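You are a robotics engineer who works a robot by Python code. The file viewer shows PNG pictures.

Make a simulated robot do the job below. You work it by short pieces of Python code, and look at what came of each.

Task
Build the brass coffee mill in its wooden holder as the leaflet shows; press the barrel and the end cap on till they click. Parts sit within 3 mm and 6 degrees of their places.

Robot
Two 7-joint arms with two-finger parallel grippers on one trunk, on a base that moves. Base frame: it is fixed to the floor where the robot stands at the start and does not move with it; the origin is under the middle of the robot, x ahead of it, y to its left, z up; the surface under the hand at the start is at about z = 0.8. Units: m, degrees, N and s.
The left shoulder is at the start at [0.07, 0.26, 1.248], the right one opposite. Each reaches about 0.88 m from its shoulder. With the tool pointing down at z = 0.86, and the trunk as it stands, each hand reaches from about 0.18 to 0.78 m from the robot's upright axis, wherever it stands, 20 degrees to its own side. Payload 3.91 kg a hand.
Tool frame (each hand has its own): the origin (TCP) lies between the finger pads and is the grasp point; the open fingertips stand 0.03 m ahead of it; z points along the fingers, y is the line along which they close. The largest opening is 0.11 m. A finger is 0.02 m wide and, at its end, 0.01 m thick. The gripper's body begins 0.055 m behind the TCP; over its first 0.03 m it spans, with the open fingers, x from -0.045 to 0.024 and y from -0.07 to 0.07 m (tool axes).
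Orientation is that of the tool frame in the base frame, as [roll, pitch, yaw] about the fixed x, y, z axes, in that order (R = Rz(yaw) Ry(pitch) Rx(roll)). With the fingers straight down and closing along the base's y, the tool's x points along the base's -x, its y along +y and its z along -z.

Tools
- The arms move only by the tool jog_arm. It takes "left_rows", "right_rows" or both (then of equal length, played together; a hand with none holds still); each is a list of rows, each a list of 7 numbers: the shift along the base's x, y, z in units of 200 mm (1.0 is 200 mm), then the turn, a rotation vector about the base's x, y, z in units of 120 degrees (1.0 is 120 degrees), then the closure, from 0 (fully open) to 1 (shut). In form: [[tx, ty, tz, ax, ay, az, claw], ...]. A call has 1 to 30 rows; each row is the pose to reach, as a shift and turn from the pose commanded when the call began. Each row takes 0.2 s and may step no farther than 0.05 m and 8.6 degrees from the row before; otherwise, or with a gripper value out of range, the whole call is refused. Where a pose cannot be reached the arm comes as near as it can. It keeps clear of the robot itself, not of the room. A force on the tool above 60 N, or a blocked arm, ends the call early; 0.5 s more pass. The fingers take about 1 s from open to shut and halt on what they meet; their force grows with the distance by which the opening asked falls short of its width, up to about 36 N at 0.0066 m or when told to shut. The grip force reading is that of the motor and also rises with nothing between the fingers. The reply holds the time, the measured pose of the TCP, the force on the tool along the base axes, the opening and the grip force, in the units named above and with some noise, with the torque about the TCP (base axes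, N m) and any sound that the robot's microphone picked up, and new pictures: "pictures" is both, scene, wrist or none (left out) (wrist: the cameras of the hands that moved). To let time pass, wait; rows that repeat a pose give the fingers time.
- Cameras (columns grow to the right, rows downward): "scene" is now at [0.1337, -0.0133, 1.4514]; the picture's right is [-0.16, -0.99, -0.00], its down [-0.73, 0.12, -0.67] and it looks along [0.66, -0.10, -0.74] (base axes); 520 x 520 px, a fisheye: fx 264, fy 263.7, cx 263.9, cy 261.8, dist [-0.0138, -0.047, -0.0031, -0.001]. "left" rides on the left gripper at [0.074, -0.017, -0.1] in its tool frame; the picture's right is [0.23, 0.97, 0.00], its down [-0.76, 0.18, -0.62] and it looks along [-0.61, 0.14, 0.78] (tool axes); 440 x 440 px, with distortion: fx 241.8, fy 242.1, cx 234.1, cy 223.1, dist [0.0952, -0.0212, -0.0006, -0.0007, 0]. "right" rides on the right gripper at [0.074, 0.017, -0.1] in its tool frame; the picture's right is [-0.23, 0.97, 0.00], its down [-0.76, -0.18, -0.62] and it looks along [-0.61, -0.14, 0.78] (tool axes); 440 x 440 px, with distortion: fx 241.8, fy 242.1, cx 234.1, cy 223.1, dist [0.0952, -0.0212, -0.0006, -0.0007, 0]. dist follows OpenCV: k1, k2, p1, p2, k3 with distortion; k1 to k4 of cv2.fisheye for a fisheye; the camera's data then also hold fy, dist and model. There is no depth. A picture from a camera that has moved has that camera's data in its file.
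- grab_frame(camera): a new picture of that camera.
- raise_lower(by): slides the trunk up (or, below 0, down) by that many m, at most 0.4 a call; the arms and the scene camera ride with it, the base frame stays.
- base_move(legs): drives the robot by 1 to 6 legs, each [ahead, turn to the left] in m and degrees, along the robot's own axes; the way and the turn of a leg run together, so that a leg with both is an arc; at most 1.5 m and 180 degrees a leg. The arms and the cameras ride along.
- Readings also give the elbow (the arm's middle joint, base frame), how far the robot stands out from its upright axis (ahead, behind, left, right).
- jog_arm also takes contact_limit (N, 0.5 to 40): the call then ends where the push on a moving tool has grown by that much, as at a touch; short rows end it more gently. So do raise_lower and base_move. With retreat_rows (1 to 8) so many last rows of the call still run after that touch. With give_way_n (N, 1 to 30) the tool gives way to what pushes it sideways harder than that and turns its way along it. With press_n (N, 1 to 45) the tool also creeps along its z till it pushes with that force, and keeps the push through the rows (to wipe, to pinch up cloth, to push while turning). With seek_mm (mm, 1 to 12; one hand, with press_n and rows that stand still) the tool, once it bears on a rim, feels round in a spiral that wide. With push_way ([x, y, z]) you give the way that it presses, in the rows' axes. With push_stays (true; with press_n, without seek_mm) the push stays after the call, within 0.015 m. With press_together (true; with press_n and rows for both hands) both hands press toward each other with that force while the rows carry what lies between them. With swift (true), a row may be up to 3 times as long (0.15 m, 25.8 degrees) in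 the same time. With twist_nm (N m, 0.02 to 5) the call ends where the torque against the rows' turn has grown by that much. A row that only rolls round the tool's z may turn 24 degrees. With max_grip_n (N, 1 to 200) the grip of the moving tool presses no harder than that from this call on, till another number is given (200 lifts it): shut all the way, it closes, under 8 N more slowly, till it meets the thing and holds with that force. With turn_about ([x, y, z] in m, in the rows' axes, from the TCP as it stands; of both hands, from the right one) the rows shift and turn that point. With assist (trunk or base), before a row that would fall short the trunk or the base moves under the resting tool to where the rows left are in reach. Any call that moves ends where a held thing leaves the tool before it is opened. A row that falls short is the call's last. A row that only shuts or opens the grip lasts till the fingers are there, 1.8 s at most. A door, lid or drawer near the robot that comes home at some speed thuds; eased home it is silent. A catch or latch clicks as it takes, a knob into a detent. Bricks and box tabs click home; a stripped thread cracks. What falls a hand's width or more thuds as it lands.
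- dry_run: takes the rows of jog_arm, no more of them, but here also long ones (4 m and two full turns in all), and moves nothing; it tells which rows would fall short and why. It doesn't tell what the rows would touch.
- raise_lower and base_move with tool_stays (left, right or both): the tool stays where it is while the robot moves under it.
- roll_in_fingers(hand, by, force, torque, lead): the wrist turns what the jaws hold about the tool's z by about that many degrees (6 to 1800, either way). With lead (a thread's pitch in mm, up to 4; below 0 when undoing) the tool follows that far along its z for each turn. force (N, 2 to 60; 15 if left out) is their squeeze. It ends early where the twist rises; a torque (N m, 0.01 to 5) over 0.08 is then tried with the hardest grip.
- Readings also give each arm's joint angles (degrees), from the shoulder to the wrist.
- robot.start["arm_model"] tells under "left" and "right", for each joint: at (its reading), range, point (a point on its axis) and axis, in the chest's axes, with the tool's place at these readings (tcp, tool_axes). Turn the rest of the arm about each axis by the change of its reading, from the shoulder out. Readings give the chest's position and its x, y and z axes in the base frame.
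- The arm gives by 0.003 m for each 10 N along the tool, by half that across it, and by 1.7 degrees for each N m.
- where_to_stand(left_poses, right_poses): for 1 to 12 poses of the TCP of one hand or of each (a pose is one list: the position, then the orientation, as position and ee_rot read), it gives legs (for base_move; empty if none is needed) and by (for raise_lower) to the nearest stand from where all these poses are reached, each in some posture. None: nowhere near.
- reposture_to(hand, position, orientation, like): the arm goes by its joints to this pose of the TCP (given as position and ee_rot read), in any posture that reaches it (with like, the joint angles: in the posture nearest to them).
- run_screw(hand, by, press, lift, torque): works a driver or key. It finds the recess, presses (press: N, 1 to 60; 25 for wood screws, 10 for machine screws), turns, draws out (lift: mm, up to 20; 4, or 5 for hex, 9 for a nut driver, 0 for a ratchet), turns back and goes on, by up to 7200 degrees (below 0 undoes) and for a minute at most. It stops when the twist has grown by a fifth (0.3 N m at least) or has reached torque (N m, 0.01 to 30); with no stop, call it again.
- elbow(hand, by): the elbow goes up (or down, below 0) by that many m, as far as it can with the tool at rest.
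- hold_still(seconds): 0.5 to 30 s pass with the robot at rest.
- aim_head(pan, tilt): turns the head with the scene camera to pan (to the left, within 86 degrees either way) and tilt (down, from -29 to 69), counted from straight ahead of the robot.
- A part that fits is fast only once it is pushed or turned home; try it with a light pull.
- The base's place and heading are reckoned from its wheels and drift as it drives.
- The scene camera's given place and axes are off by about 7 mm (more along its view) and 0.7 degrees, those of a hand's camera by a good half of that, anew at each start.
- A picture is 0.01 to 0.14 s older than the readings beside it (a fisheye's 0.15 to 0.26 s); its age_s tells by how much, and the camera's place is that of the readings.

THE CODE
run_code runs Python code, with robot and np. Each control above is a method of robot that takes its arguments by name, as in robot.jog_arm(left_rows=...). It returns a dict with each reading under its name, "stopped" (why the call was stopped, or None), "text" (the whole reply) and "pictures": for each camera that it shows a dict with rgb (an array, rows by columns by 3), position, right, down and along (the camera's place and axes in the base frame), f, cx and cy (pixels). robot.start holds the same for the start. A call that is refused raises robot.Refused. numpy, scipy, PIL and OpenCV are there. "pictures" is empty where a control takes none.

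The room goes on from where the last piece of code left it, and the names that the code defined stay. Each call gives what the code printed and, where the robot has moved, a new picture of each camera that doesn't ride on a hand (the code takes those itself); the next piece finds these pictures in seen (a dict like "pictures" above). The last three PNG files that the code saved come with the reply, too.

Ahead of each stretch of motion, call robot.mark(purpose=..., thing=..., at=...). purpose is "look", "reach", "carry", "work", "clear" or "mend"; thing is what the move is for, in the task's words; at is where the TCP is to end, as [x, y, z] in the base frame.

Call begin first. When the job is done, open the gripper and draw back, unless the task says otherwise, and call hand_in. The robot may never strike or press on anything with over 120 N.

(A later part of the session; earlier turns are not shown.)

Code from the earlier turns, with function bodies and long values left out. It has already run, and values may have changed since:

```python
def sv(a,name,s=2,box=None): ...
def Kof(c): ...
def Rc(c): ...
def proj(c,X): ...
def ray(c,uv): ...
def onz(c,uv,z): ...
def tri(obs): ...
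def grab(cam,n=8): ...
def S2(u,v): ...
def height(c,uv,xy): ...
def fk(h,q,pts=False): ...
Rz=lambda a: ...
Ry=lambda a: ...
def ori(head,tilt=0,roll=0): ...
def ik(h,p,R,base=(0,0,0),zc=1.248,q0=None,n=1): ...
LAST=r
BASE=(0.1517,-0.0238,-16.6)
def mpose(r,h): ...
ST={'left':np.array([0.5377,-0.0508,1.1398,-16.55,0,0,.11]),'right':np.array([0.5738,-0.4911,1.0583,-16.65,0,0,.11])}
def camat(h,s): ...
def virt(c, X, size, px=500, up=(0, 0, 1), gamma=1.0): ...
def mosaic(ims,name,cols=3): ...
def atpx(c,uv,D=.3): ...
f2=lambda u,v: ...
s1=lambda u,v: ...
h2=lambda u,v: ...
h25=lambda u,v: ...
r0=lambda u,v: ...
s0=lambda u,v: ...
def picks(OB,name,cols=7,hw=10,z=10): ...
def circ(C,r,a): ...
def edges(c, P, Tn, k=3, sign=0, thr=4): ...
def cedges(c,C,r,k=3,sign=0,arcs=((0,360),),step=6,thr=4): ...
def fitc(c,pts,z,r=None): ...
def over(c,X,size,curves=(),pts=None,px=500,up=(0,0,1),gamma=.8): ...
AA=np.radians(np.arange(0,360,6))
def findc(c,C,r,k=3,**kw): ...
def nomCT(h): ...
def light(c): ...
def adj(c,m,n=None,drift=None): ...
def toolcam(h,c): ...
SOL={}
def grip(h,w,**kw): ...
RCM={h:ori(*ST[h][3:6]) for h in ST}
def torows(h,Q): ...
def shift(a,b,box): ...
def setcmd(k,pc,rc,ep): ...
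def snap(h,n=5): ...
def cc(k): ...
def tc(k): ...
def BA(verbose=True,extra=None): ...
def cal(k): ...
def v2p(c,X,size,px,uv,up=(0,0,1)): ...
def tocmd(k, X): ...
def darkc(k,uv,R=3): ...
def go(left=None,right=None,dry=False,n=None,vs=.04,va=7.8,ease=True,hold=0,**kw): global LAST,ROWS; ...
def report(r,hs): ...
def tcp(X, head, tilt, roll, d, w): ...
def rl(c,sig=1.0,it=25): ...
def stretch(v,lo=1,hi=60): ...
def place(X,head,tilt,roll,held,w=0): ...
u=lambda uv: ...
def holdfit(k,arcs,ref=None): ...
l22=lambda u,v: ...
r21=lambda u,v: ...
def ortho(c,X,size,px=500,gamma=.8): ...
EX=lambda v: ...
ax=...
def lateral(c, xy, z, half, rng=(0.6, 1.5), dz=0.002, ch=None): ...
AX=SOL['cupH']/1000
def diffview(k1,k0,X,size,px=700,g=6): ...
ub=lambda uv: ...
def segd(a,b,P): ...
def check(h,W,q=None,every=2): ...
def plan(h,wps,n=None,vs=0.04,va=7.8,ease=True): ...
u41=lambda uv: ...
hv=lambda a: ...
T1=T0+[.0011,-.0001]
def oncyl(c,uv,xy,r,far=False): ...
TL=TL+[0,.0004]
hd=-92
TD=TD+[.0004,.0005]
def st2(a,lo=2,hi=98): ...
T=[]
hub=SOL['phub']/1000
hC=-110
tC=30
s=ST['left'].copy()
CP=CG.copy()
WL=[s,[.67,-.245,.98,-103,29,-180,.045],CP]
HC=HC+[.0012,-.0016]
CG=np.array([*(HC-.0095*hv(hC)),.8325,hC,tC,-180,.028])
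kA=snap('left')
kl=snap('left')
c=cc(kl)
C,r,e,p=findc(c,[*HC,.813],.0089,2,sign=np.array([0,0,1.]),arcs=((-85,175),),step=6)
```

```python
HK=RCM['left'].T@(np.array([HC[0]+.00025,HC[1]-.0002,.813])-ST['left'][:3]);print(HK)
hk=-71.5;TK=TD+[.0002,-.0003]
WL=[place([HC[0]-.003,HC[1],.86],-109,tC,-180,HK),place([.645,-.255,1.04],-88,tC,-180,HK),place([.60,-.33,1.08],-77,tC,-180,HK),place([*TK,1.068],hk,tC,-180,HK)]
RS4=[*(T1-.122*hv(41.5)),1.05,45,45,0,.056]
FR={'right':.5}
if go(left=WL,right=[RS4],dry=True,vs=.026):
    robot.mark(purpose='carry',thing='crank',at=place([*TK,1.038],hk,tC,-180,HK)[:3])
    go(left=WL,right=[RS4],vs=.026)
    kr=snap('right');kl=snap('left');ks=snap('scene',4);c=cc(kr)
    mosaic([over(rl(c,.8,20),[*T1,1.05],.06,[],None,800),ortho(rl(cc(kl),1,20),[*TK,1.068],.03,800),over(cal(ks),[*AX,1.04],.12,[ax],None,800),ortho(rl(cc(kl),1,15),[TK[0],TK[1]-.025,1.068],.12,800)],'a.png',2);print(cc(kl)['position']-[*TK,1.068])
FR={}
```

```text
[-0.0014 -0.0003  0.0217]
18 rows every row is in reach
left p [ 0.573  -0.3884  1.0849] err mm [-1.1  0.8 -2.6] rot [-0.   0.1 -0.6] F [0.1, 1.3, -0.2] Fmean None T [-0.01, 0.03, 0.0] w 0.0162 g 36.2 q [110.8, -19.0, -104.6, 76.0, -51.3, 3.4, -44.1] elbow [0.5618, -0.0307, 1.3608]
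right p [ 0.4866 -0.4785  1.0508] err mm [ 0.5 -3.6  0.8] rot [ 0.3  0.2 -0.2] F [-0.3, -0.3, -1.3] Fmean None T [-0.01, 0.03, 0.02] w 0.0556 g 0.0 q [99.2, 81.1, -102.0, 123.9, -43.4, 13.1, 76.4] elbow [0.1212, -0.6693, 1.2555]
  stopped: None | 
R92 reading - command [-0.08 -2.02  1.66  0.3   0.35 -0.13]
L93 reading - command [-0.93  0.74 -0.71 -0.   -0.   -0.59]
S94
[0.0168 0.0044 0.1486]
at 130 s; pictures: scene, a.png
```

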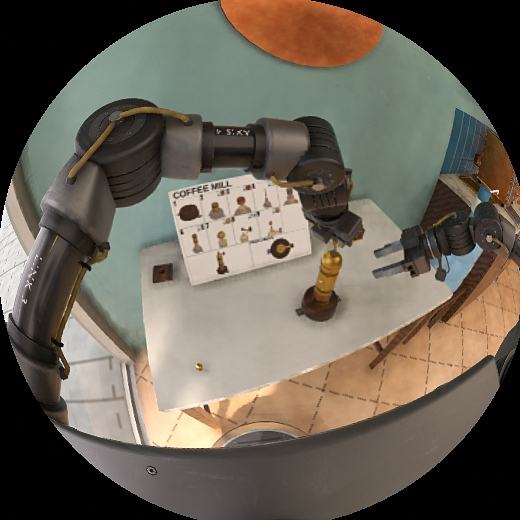

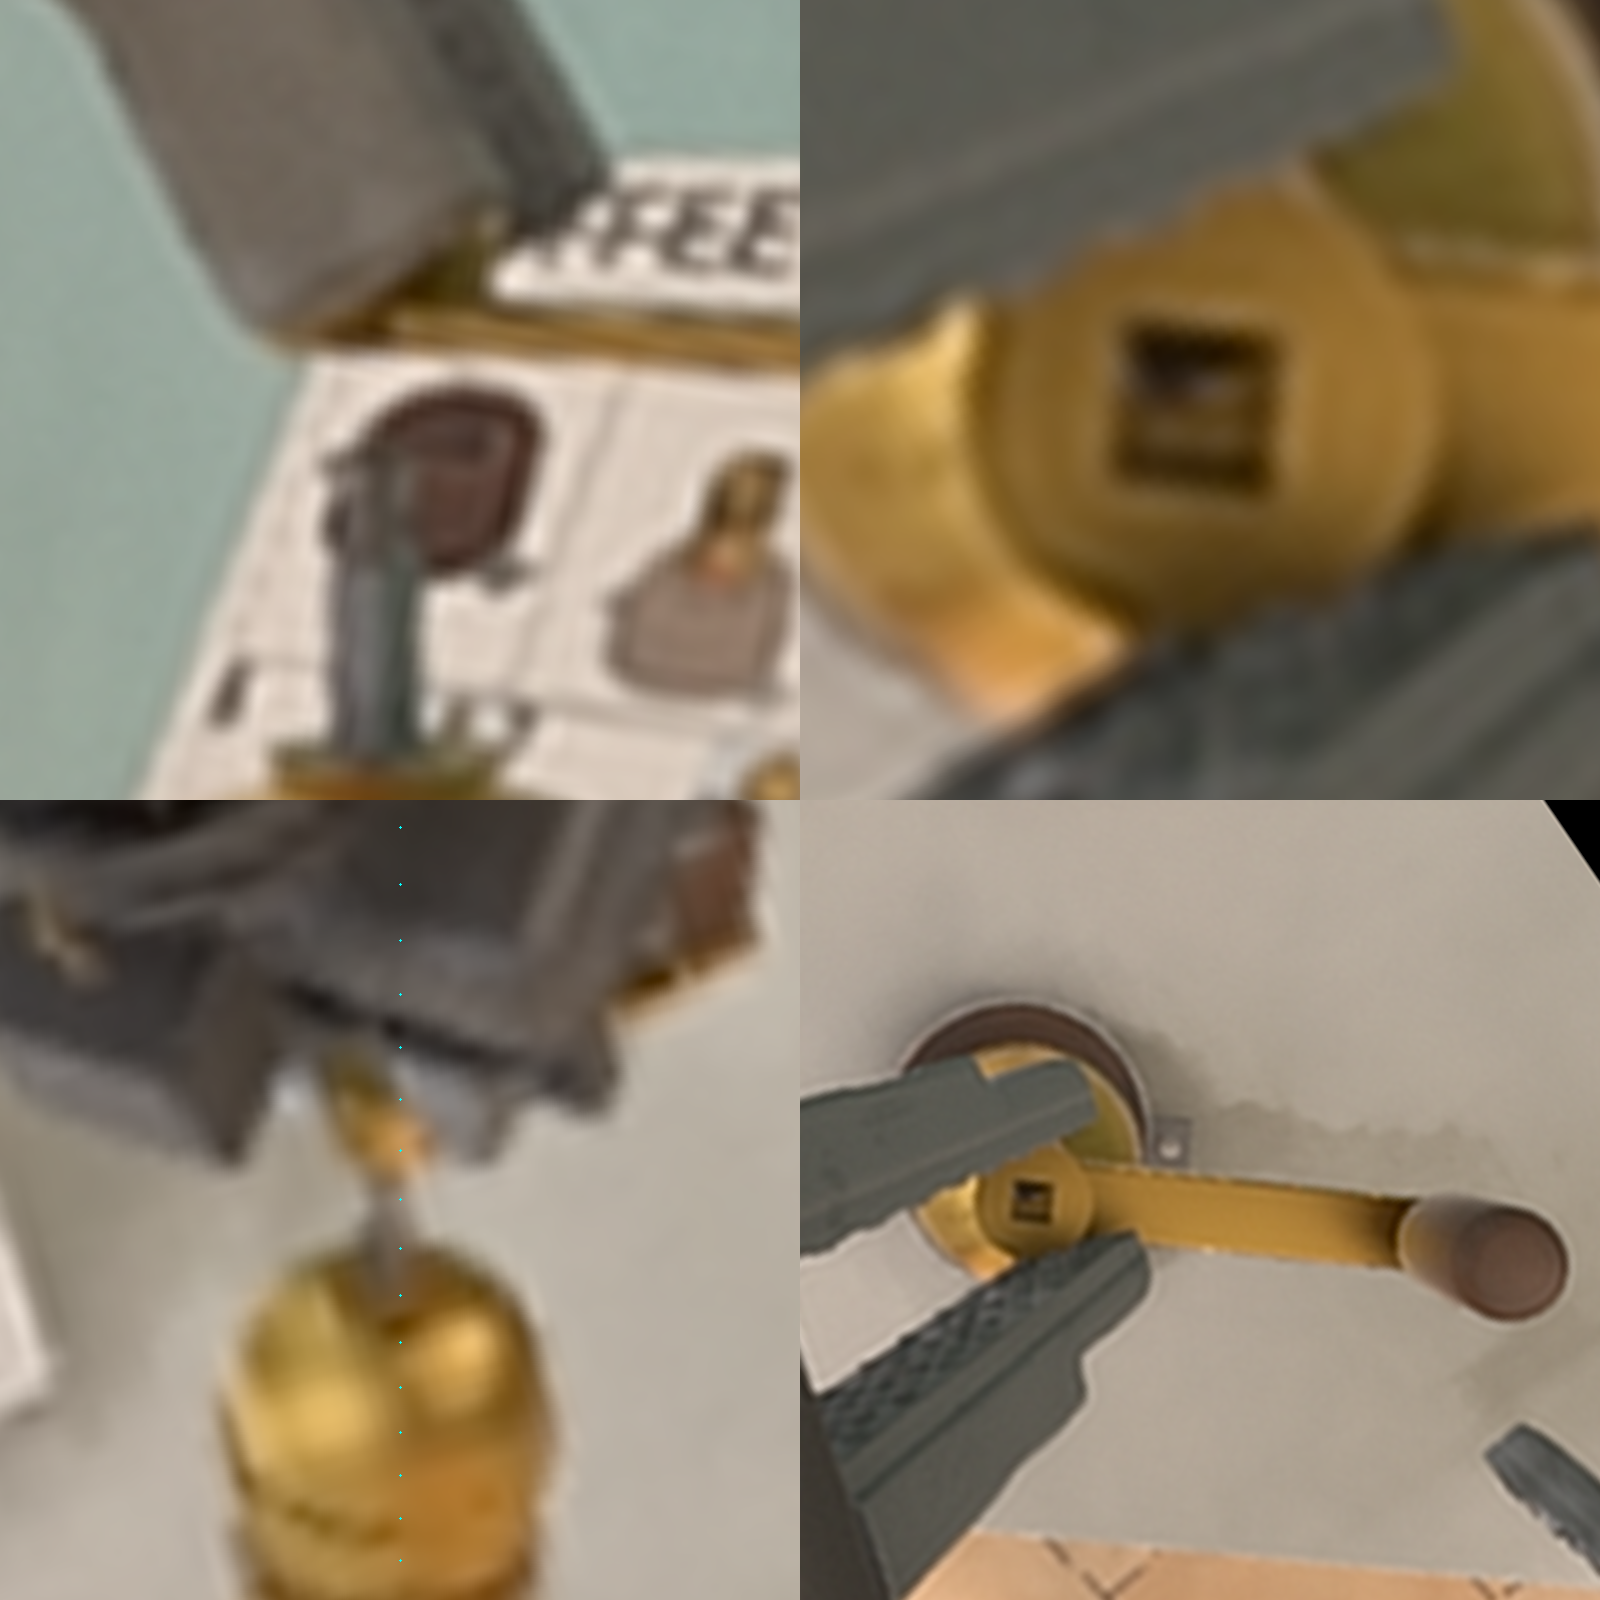

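```python
go(left=[place([*TK,1.035],hk,tC,-180,HK)],vs=.003,contact_limit=4)
Kt=ST['left'][:3]+RCM['left']@HK;print('hub top at',Kt)
kr=snap('right');kl=snap('left');c=cc(kr)
mosaic([over(rl(c,.8,20),[*T1,1.035],.06,[],None,800),ortho(rl(cc(kl),1,20),Kt,.03,800)],'a.png',2)
```

```text
left p [ 0.5722 -0.3881  1.0562] err mm [-1.9  1.1 -0. ] rot [ 0.2  0.1 -0.1] F [-0.1, -1.1, 1.0] Fmean None T [0.03, 0.0, -0.05] w 0.0162 g 36.0 q [107.6, -19.5, -106.5, 76.1, -50.0, 0.4, -44.1] elbow [0.5649, -0.0357, 1.3446]
  stopped: stopped in row 14 (left hand): the force on the tool changed by as much as was asked; the commanded pose now lies on the row's line, as far along as the tool got | 
hub top at [ 0.5774 -0.3982  1.0367]
R95 reading - command [-0.27 -2.02  1.58  0.31  0.35 -0.13]
L96 reading - command [-0.08  1.19  0.51  0.13  0.07  0.02]
at 133 s; pictures: scene, a.png
```

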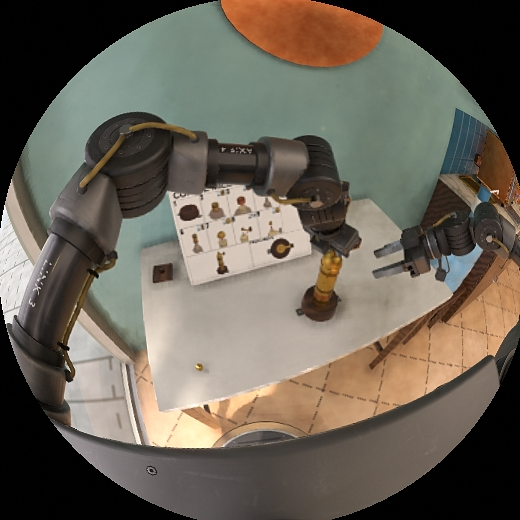

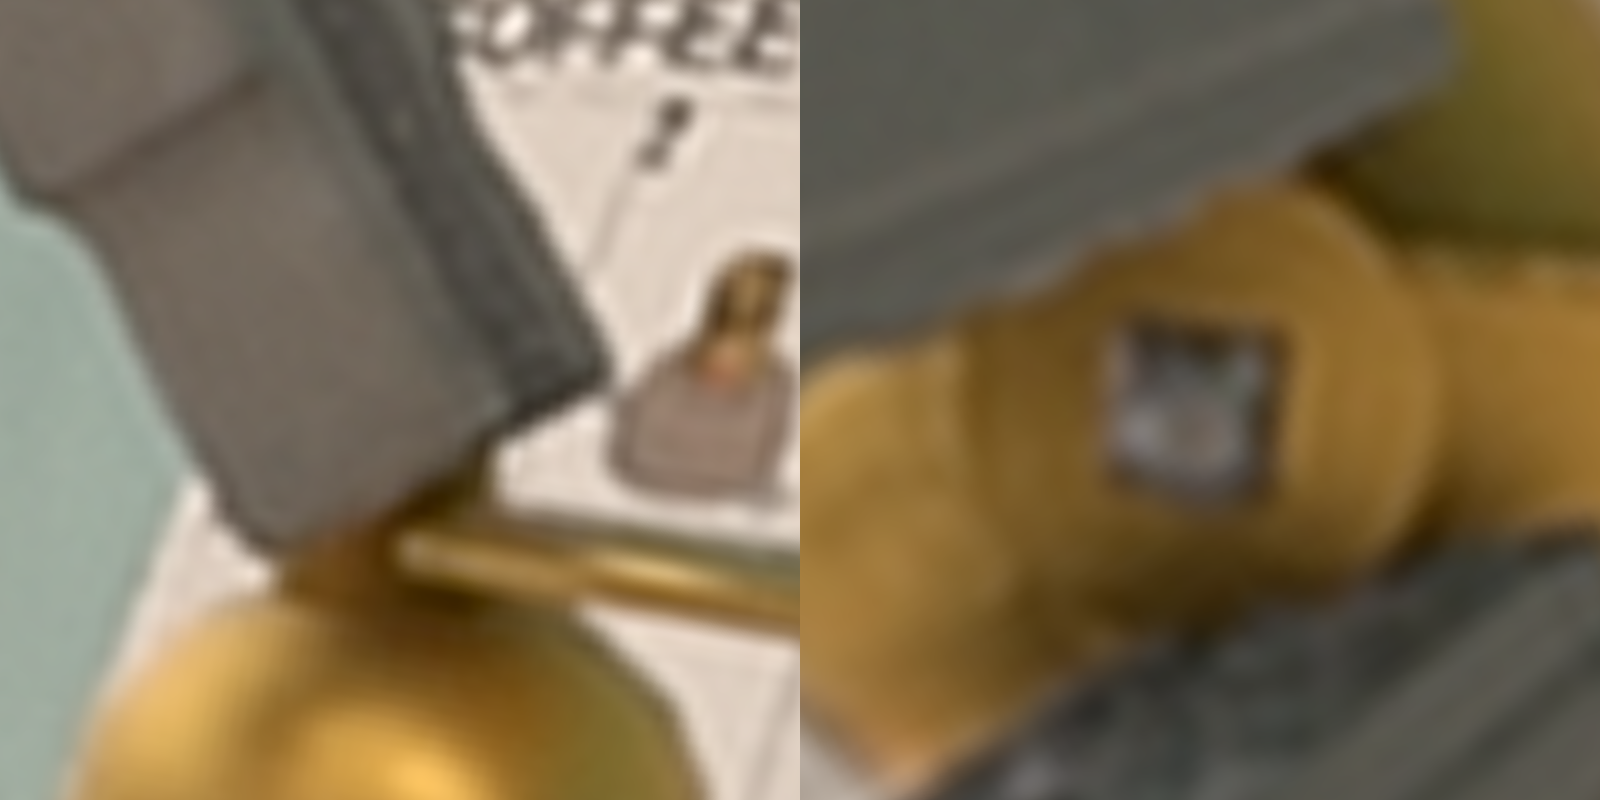

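```python
robot.mark(purpose='clear',thing='crank',at=[.56,-.35,1.09])
grip('left',.03)
kLk=snap('left');KtL=Kt.copy()
X0=[.543,-.012,.81]
NP,res=tri([(cal(k),v2p(cal(k),X0,.04,500,uv)) for k,uv in(('R3',(215,268)),('L1',(222,272)),('S2',(232,285)))]);print(NP,res)
hN=-75;tN=28;NC=NP[:2]-[-.0008,.002]
NG=np.array([*(NC-.0092*hv(hN)),.8335,hN,tN,-180,.028])
s=ST['left'].copy();s[:2]-=.03*hv(hk);s[2]+=.035
P_=NG.copy();P_[2]+=.03;P_[6]=.034
WL=[s,[.545,-.14,.98,-74,29,-180,.034],P_]
if go(left=WL,dry=True,vs=.035):
    robot.mark(purpose='reach',thing='end cap',at=list(NG[:3]))
    go(left=WL,vs=.035)
    kr=snap('right');kl=snap('left');ks=snap('scene',4);kR3=kr;kS3=ks
    c=cc(kl);C,r,e,p=findc(c,[*NC,.811],.008,4,sign=np.array([0,0,1.]),step=8);print(C,r,e,NC)
    mosaic([over(rl(cc(kr),.8,20),[T1[0],T1[1]-.015,1.035],.1,[],None,800),ortho(rl(cc(kLk),1,15),[TK[0],TK[1]-.025,1.037],.12,800),over(rl(c,1,15),[*NC,.811],.04,[circ(C,r,AA)],p,800,up=(1,0,0))],'a.png',2)
```

```text
left p [ 0.5723 -0.3885  1.0559] err mm [-1.8  0.7 -0.3] rot [ 0.2  0.1 -0.1] F [-0.4, -0.5, 0.0] Fmean [-0.02, 0.13, 0.42] T [0.0, 0.02, -0.01] w 0.0301 g 0.0 q [107.6, -19.6, -106.6, 76.0, -50.0, 0.5, -44.1] elbow [0.5671, -0.0373, 1.341]
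  stopped: None | 
L97 reading - command [0.02 0.75 0.21 0.15 0.07 0.02]
[ 0.5407 -0.0107  0.8079] [array([-0.1,  0. ]), array([-0.1, -0.1]), array([-0.1,  0. ])]
16 rows every row is in reach
left p [ 0.5383 -0.0024  0.8636] err mm [-0.8  1.4  0.1] rot [ 0.2  0.1 -0.3] F [0.1, 0.4, -0.8] Fmean None T [0.0, -0.01, 0.05] w 0.033 g 0.2 q [80.7, 35.2, -120.0, 133.6, -37.3, -42.3, -72.6] elbow [0.6537, 0.3082, 1.1793]
  stopped: None | 
R98 reading - command [-0.27 -1.63  1.85  0.29  0.35 -0.13]
L99 reading - command [-0.06  1.86 -1.03  0.07 -0.   -0.28]
S100
[ 0.5409 -0.0124  0.811 ] 0.008092808977705547 0.45280691844684207 [ 0.5415 -0.0127]
at 137 s; pictures: scene, a.png
```

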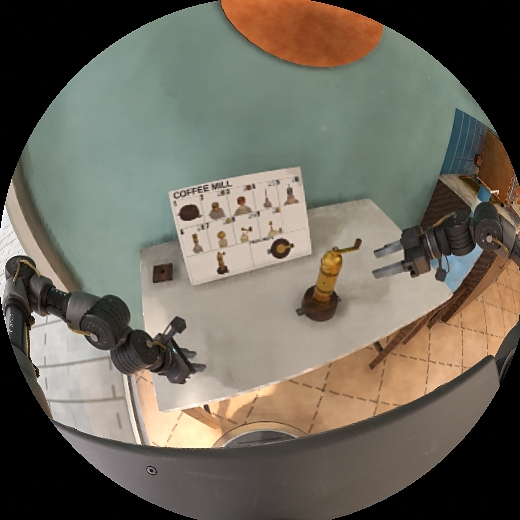

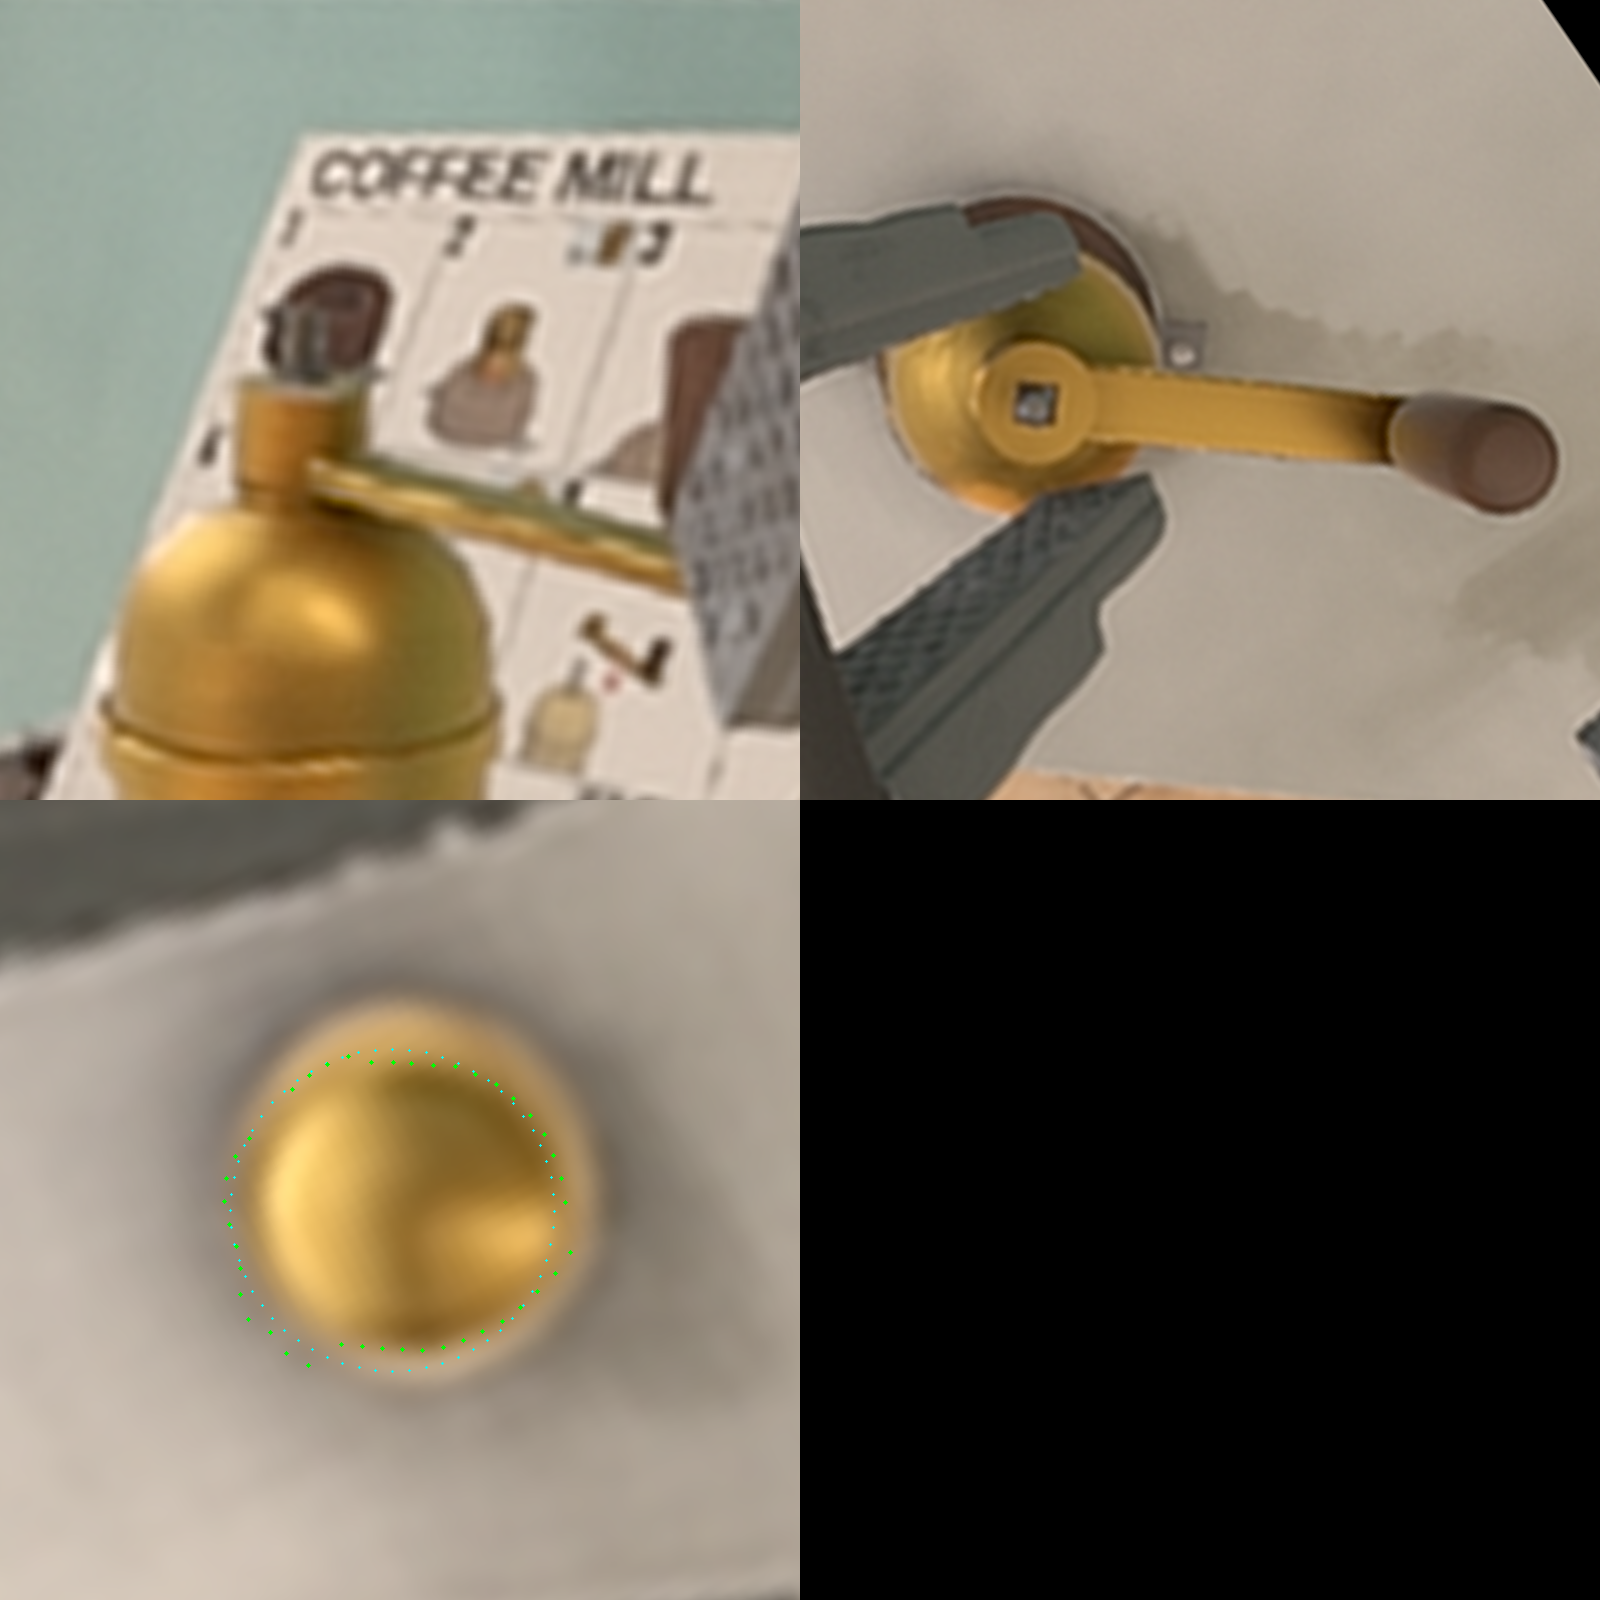

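```python
NC=np.array([.5413,-.0129])
NG=np.array([*(NC-.0092*hv(hN)),.8328,hN,tN,-180,.028])
go(left=[NG],vs=.012)
kA=snap('left')
grip('left',0.0)
kl=snap('left');c=cc(kl);kN=kl
print(c['position']-[*NC,.812])
mosaic([ortho(rl(cc(k),1,15),[*NC,.812],.03,800) for k in(kA,kl)],'a.png',2)
```

```text
left p [ 0.5389 -0.0035  0.8329] err mm [-0.   0.5  0.1] rot [ 0.3  0.2 -0.2] F [0.7, 0.1, 0.0] Fmean None T [0.03, 0.0, -0.01] w 0.0272 g 0.0 q [75.2, 36.1, -119.3, 129.2, -33.1, -42.7, -80.1] elbow [0.6427, 0.3115, 1.1487]
  stopped: None | 
L101 reading - command [ 0.38  0.59 -0.54  0.09  0.24 -0.33]
left p [ 0.539  -0.0037  0.8329] err mm [0.1 0.3 0.1] rot [ 0.3  0.2 -0.2] F [-0.5, 0.1, 0.2] Fmean [-0.2, -0.11, 0.29] T [-0.01, 0.03, 0.03] w 0.0164 g 35.7 q [75.2, 36.0, -119.3, 129.2, -33.1, -42.7, -80.1] elbow [0.6427, 0.3115, 1.1487]
  stopped: None | 
L102 reading - command [ 0.4   0.48 -0.54  0.08  0.23 -0.34]
[ 0.0186 -0.0013  0.1494]
at 140 s; pictures: scene, a.png
```

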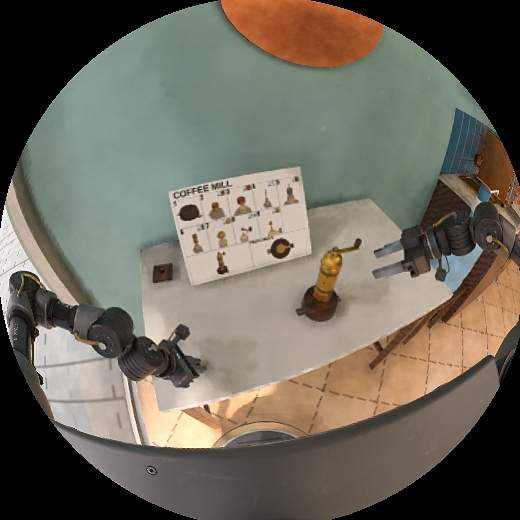

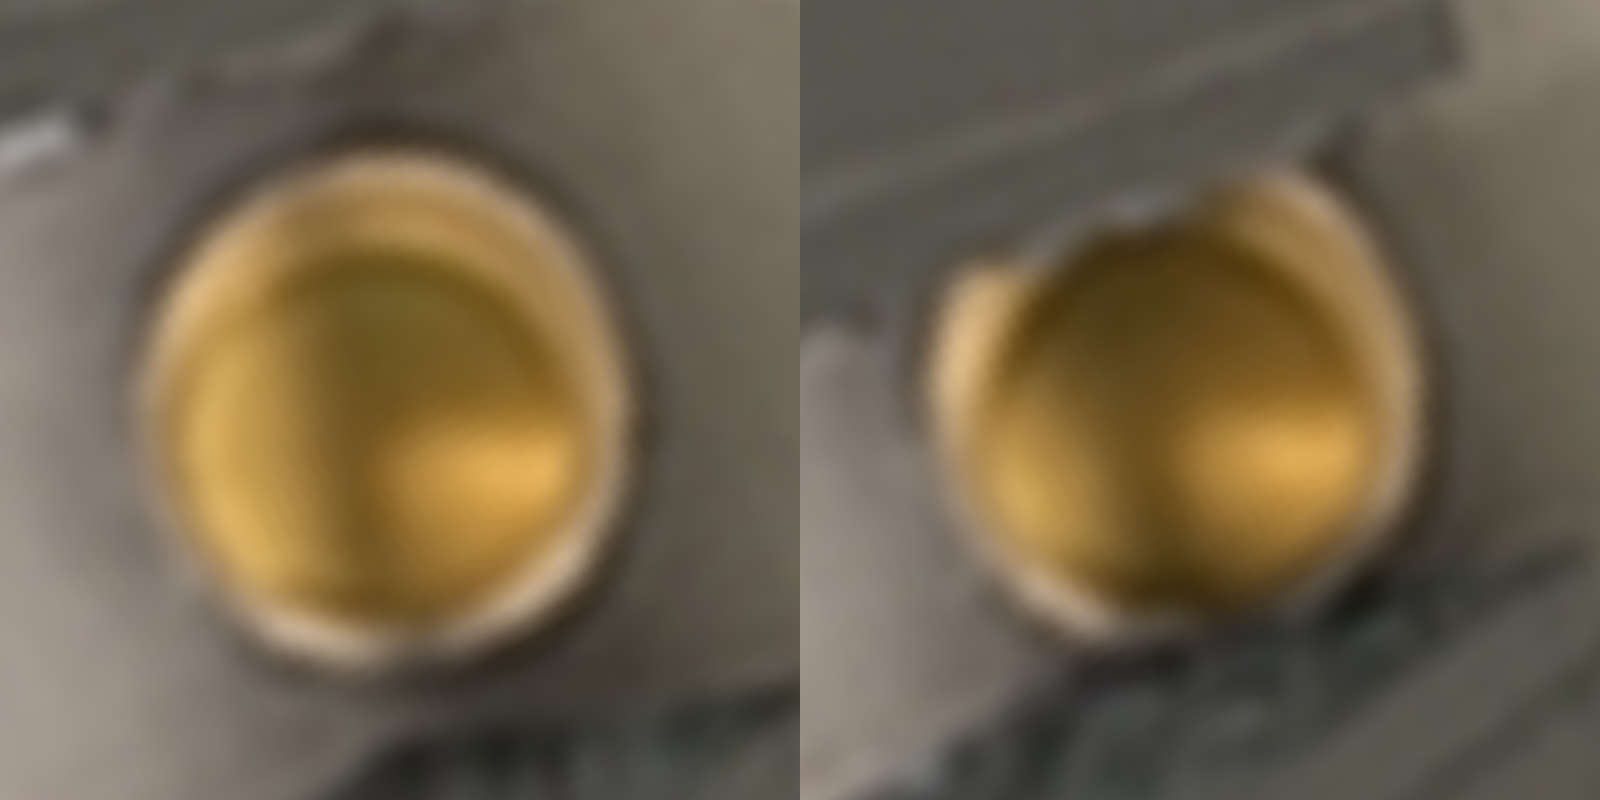

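```python
HN=RCM['left'].T@(np.array([NC[0],NC[1]+.0009,.80])-ST['left'][:3]);print(HN);HN[1]=-.0003
hn=-88;TN=TK+[-.0002,-.0001]
WL=[place([NC[0],NC[1]-.006,.845],-75,tN,-180,HN),place([.56,-.2,1.01],-81,tN,-180,HN),place([.573,-.34,1.06],-86,tN,-180,HN),place([*TN,1.0535],hn,tN,-180,HN)]
if go(left=WL,dry=True,vs=.028):
    robot.mark(purpose='carry',thing='end cap',at=place([*TN,1.038],hn,tN,-180,HN)[:3])
    go(left=WL,vs=.028)
    kr=snap('right');kl=snap('left');ks=snap('scene',4);c=cc(kr)
    mosaic([over(rl(c,.8,20),[*T1,1.05],.05,[],None,800),over(rl(cc(kl),1,20),[*TN,1.0655],.05,[circ([*TN,1.0655],.009,AA),circ([*TN,1.0375],.0089,AA),circ([*TN,1.004],.025,AA),circ([*TN,.993],.0268,AA)],None,800,up=(1,0,0)),over(cal(ks),[*AX,1.04],.1,[ax],None,800),over(rl(cc(kLk),1,20),[*TN,1.037],.06,[circ([*TN,1.037],.0089,AA),circ([*TN,1.0035],.025,AA),circ([*TN,.9925],.0268,AA)],None,800,up=(1,0,0))],'a.png',2)
```

```text
[-0.008  -0.0002  0.0329]
20 rows every row is in reach
left p [ 0.5754 -0.3879  1.0855] err mm [-1.2  2.1 -0.8] rot [ 0.1  0.2 -0.1] F [0.7, 0.2, -0.6] Fmean None T [-0.03, -0.03, 0.0] w 0.0164 g 36.0 q [110.2, -18.0, -106.3, 71.8, -47.1, 13.9, -61.7] elbow [0.5694, -0.0252, 1.3599]
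  stopped: None | 
R103 reading - command [-0.18 -2.02  1.67  0.31  0.35 -0.13]
L104 reading - command [-0.7   1.21  1.09 -0.05  0.17 -0.03]
S105
at 144 s; pictures: scene, a.png
```

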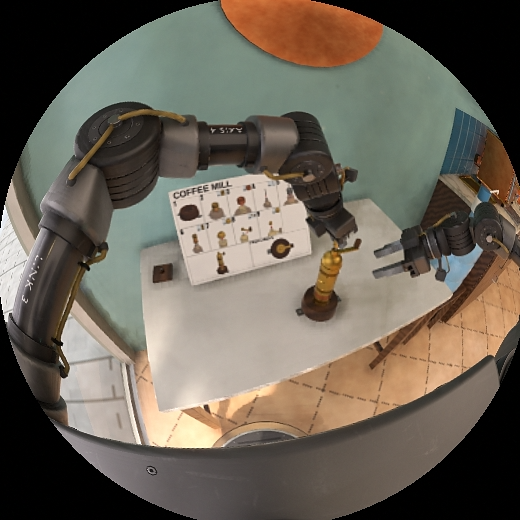

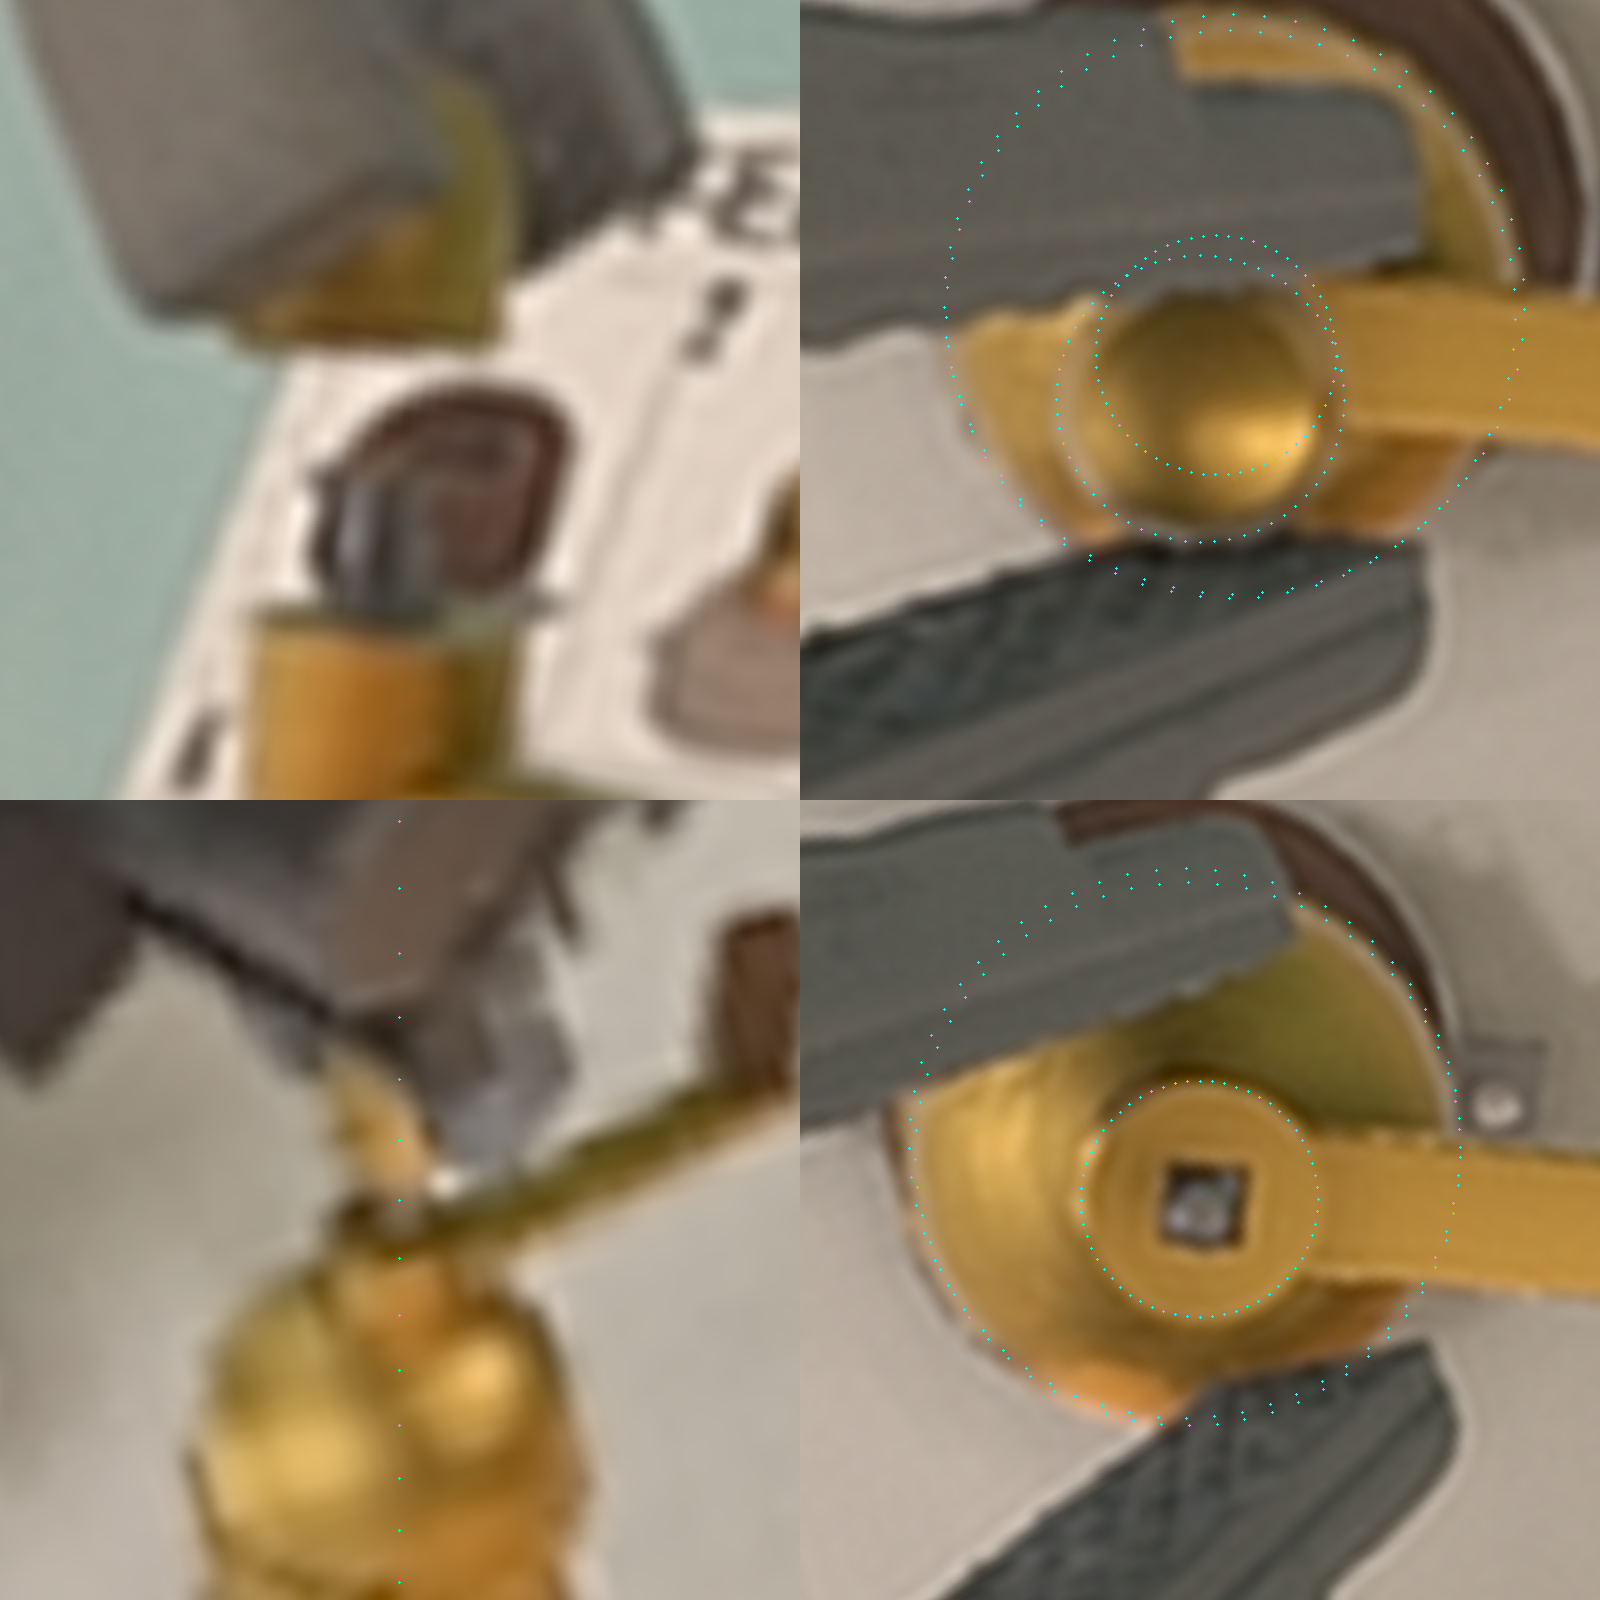

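```python
TN=TN+[.0001,-.0009]
go(left=[place([*TN,1.0505],hn,tN,-180,HN),place([*TN,1.035],hn,tN,-180,HN)],vs=.002,contact_limit=4)
Nt=ST['left'][:3]+RCM['left']@HN;print('cap foot at',Nt)
kr=snap('right');kl=snap('left');c=cc(kr)
mosaic([over(rl(c,.8,20),[*T1,1.05],.05,[],None,800),over(rl(cc(kl),1,20),Nt+[0,0,.012],.06,[circ(Nt+[0,0,.012],.009,AA),circ([*TN,1.004],.025,AA)],None,800,up=(1,0,0))],'a.png',2)
```

```text
left p [ 0.5753 -0.3881  1.0717] err mm [-1.4  2.8 -0. ] rot [ 0.1  0.1 -0. ] F [-0.7, 0.2, 1.4] Fmean None T [0.01, -0.02, 0.02] w 0.0164 g 35.9 q [108.7, -18.3, -107.2, 71.5, -46.4, 12.8, -62.2] elbow [0.5699, -0.0291, 1.3528]
  stopped: stopped in row 11 (left hand): the force on the tool changed by as much as was asked; the commanded pose now lies on the row's line, as far along as the tool got | 
cap foot at [ 0.5773 -0.3992  1.0389]
R106 reading - command [-0.37 -2.12  1.49  0.31  0.35 -0.13]
L107 reading - command [-0.07  1.27  0.69  0.06  0.12 -0.1 ]
at 147 s; pictures: scene, a.png
```

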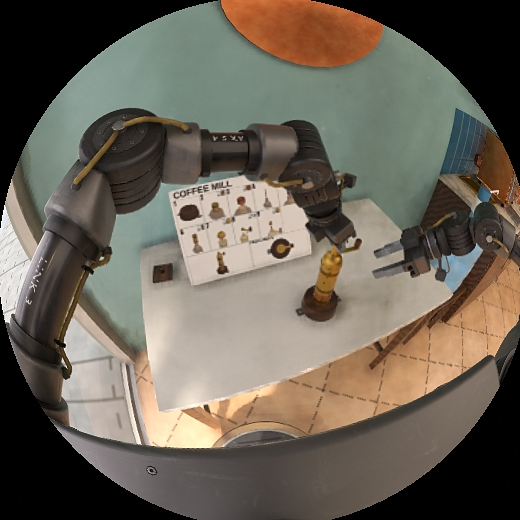

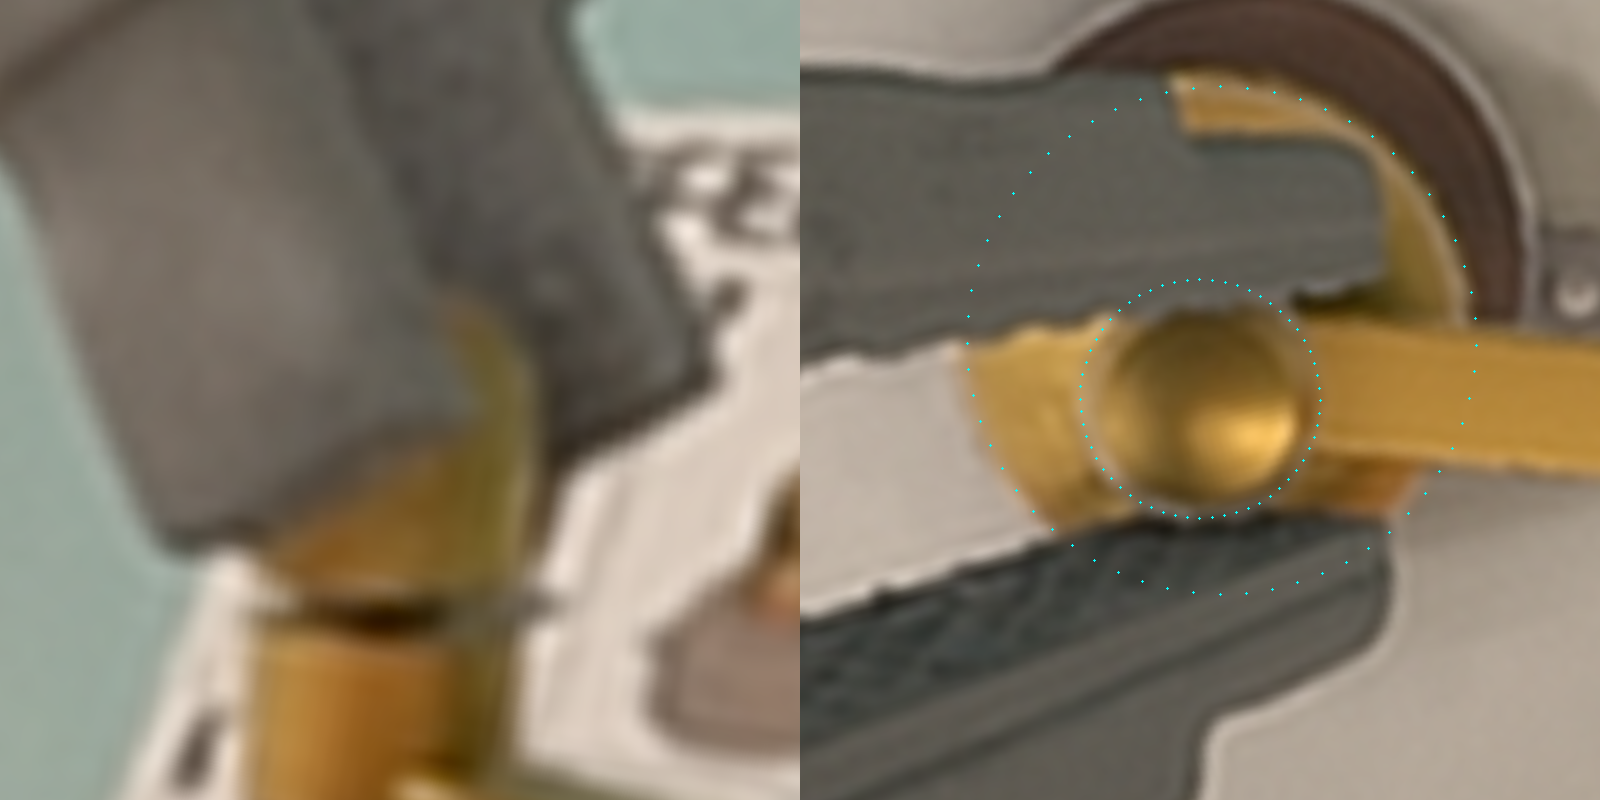

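```python
robot.mark(purpose='work',thing='end cap',at=place([*TN,1.037],hn,tN,-180,HN)[:3])
r=go(left=[place([*(TN+[0,-.0003]),1.0305],hn,tN,-180,HN)],vs=.0015,contact_limit=22)
kr=snap('right');kl=snap('left');c=cc(kr);kP=kr
mosaic([over(rl(c,.8,20),[*T1,1.04],.06,[],None,800),over(rl(cc(kl),1,20),[*TN,1.043],.06,[],None,800,up=(1,0,0))],'a.png',2)
```

```text
left p [ 0.5762 -0.3888  1.0701] err mm [-0.5  2.4  6.8] rot [-0.4 -0.   0. ] F [0.5, 0.2, 15.6] Fmean None T [-0.08, -0.01, 0.03] w 0.0164 g 35.7 q [108.3, -18.2, -107.3, 71.6, -46.0, 12.2, -62.2] elbow [0.57, -0.03, 1.3494]
  stopped: None | heard: snap
R108 reading - command [-0.49  0.34  2.03  0.24  0.27 -0.25]
L109 reading - command [-0.17  1.55  7.04 -0.45  0.07 -0.04]
at 149 s; pictures: scene, a.png
```

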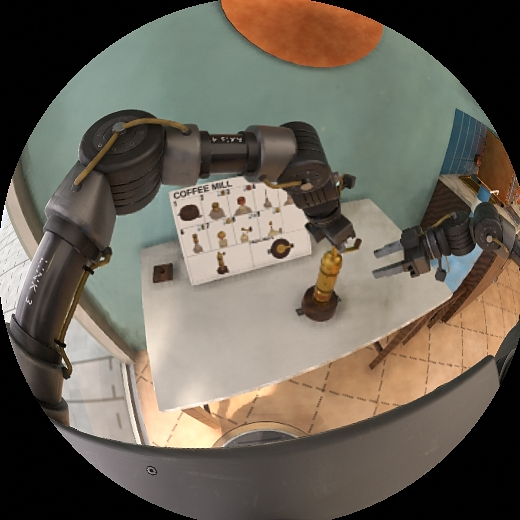

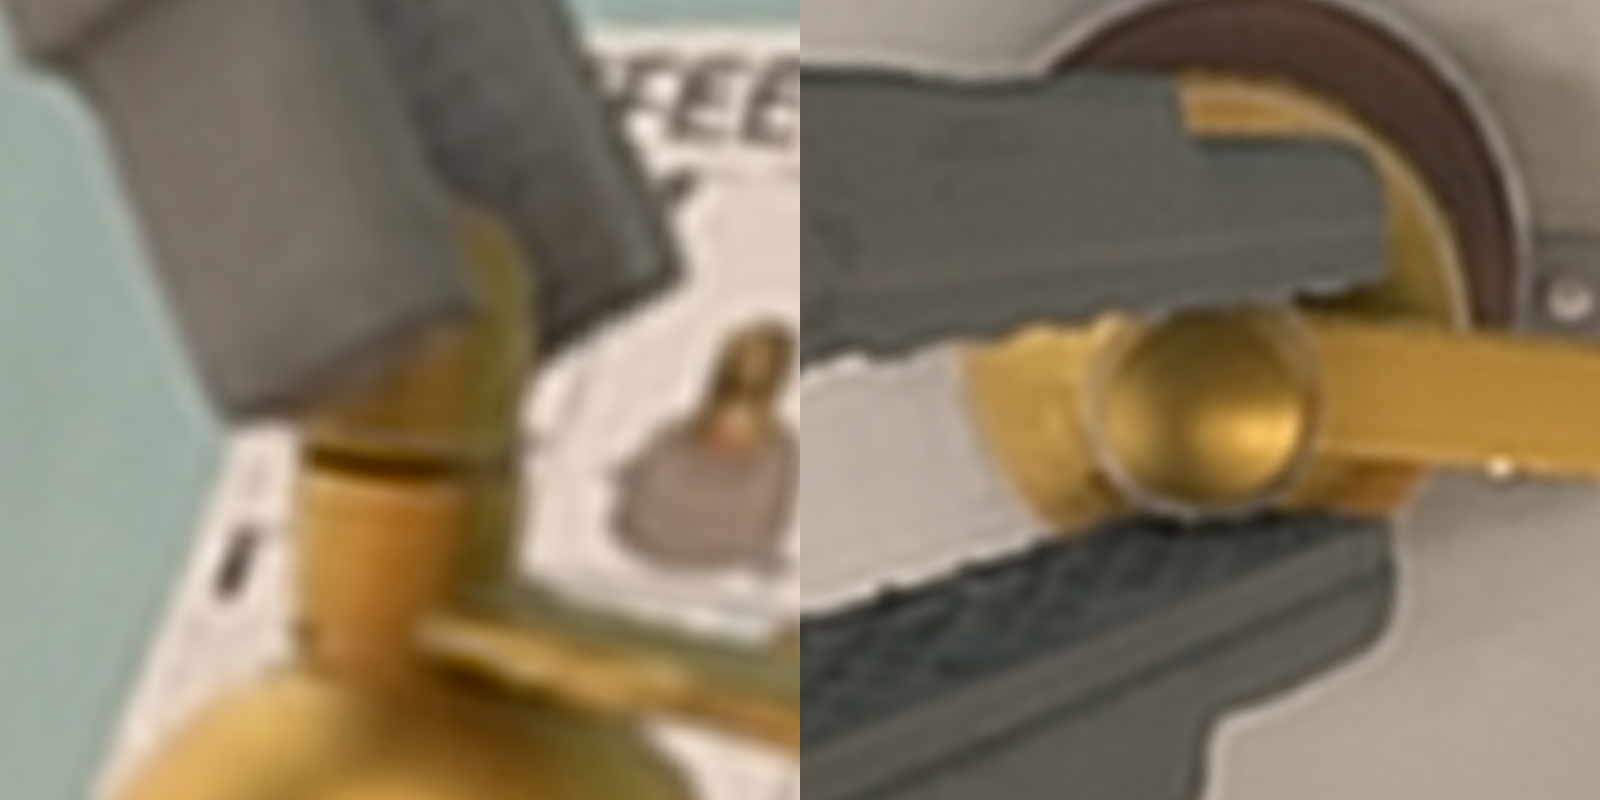

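```python
go(left=[place([*TN,1.0395],hn,tN,-180,HN)],vs=.003,hold=2)
kr=snap('right');c=cc(kr)
mosaic([over(rl(cc(k),.8,20),[*T1,1.035],.05,[],None,600) for k in('R106',kP,kr)],'a.png',3)
```

```text
left p [ 0.5757 -0.3887  1.0728] err mm [-1.   2.2  0.5] rot [-0.   0.2 -0.2] F [0.5, -0.1, -2.1] Fmean [0.18, 0.8, -2.66] T [0.02, -0.03, 0.01] w 0.0164 g 35.6 q [108.6, -18.3, -107.1, 71.5, -46.5, 12.8, -62.1] elbow [0.5696, -0.0288, 1.3515]
  stopped: None | 
R110 reading - command [ 1.1  -1.21  2.26  0.36  0.28 -0.24]
at 151 s; pictures: scene, a.png
```

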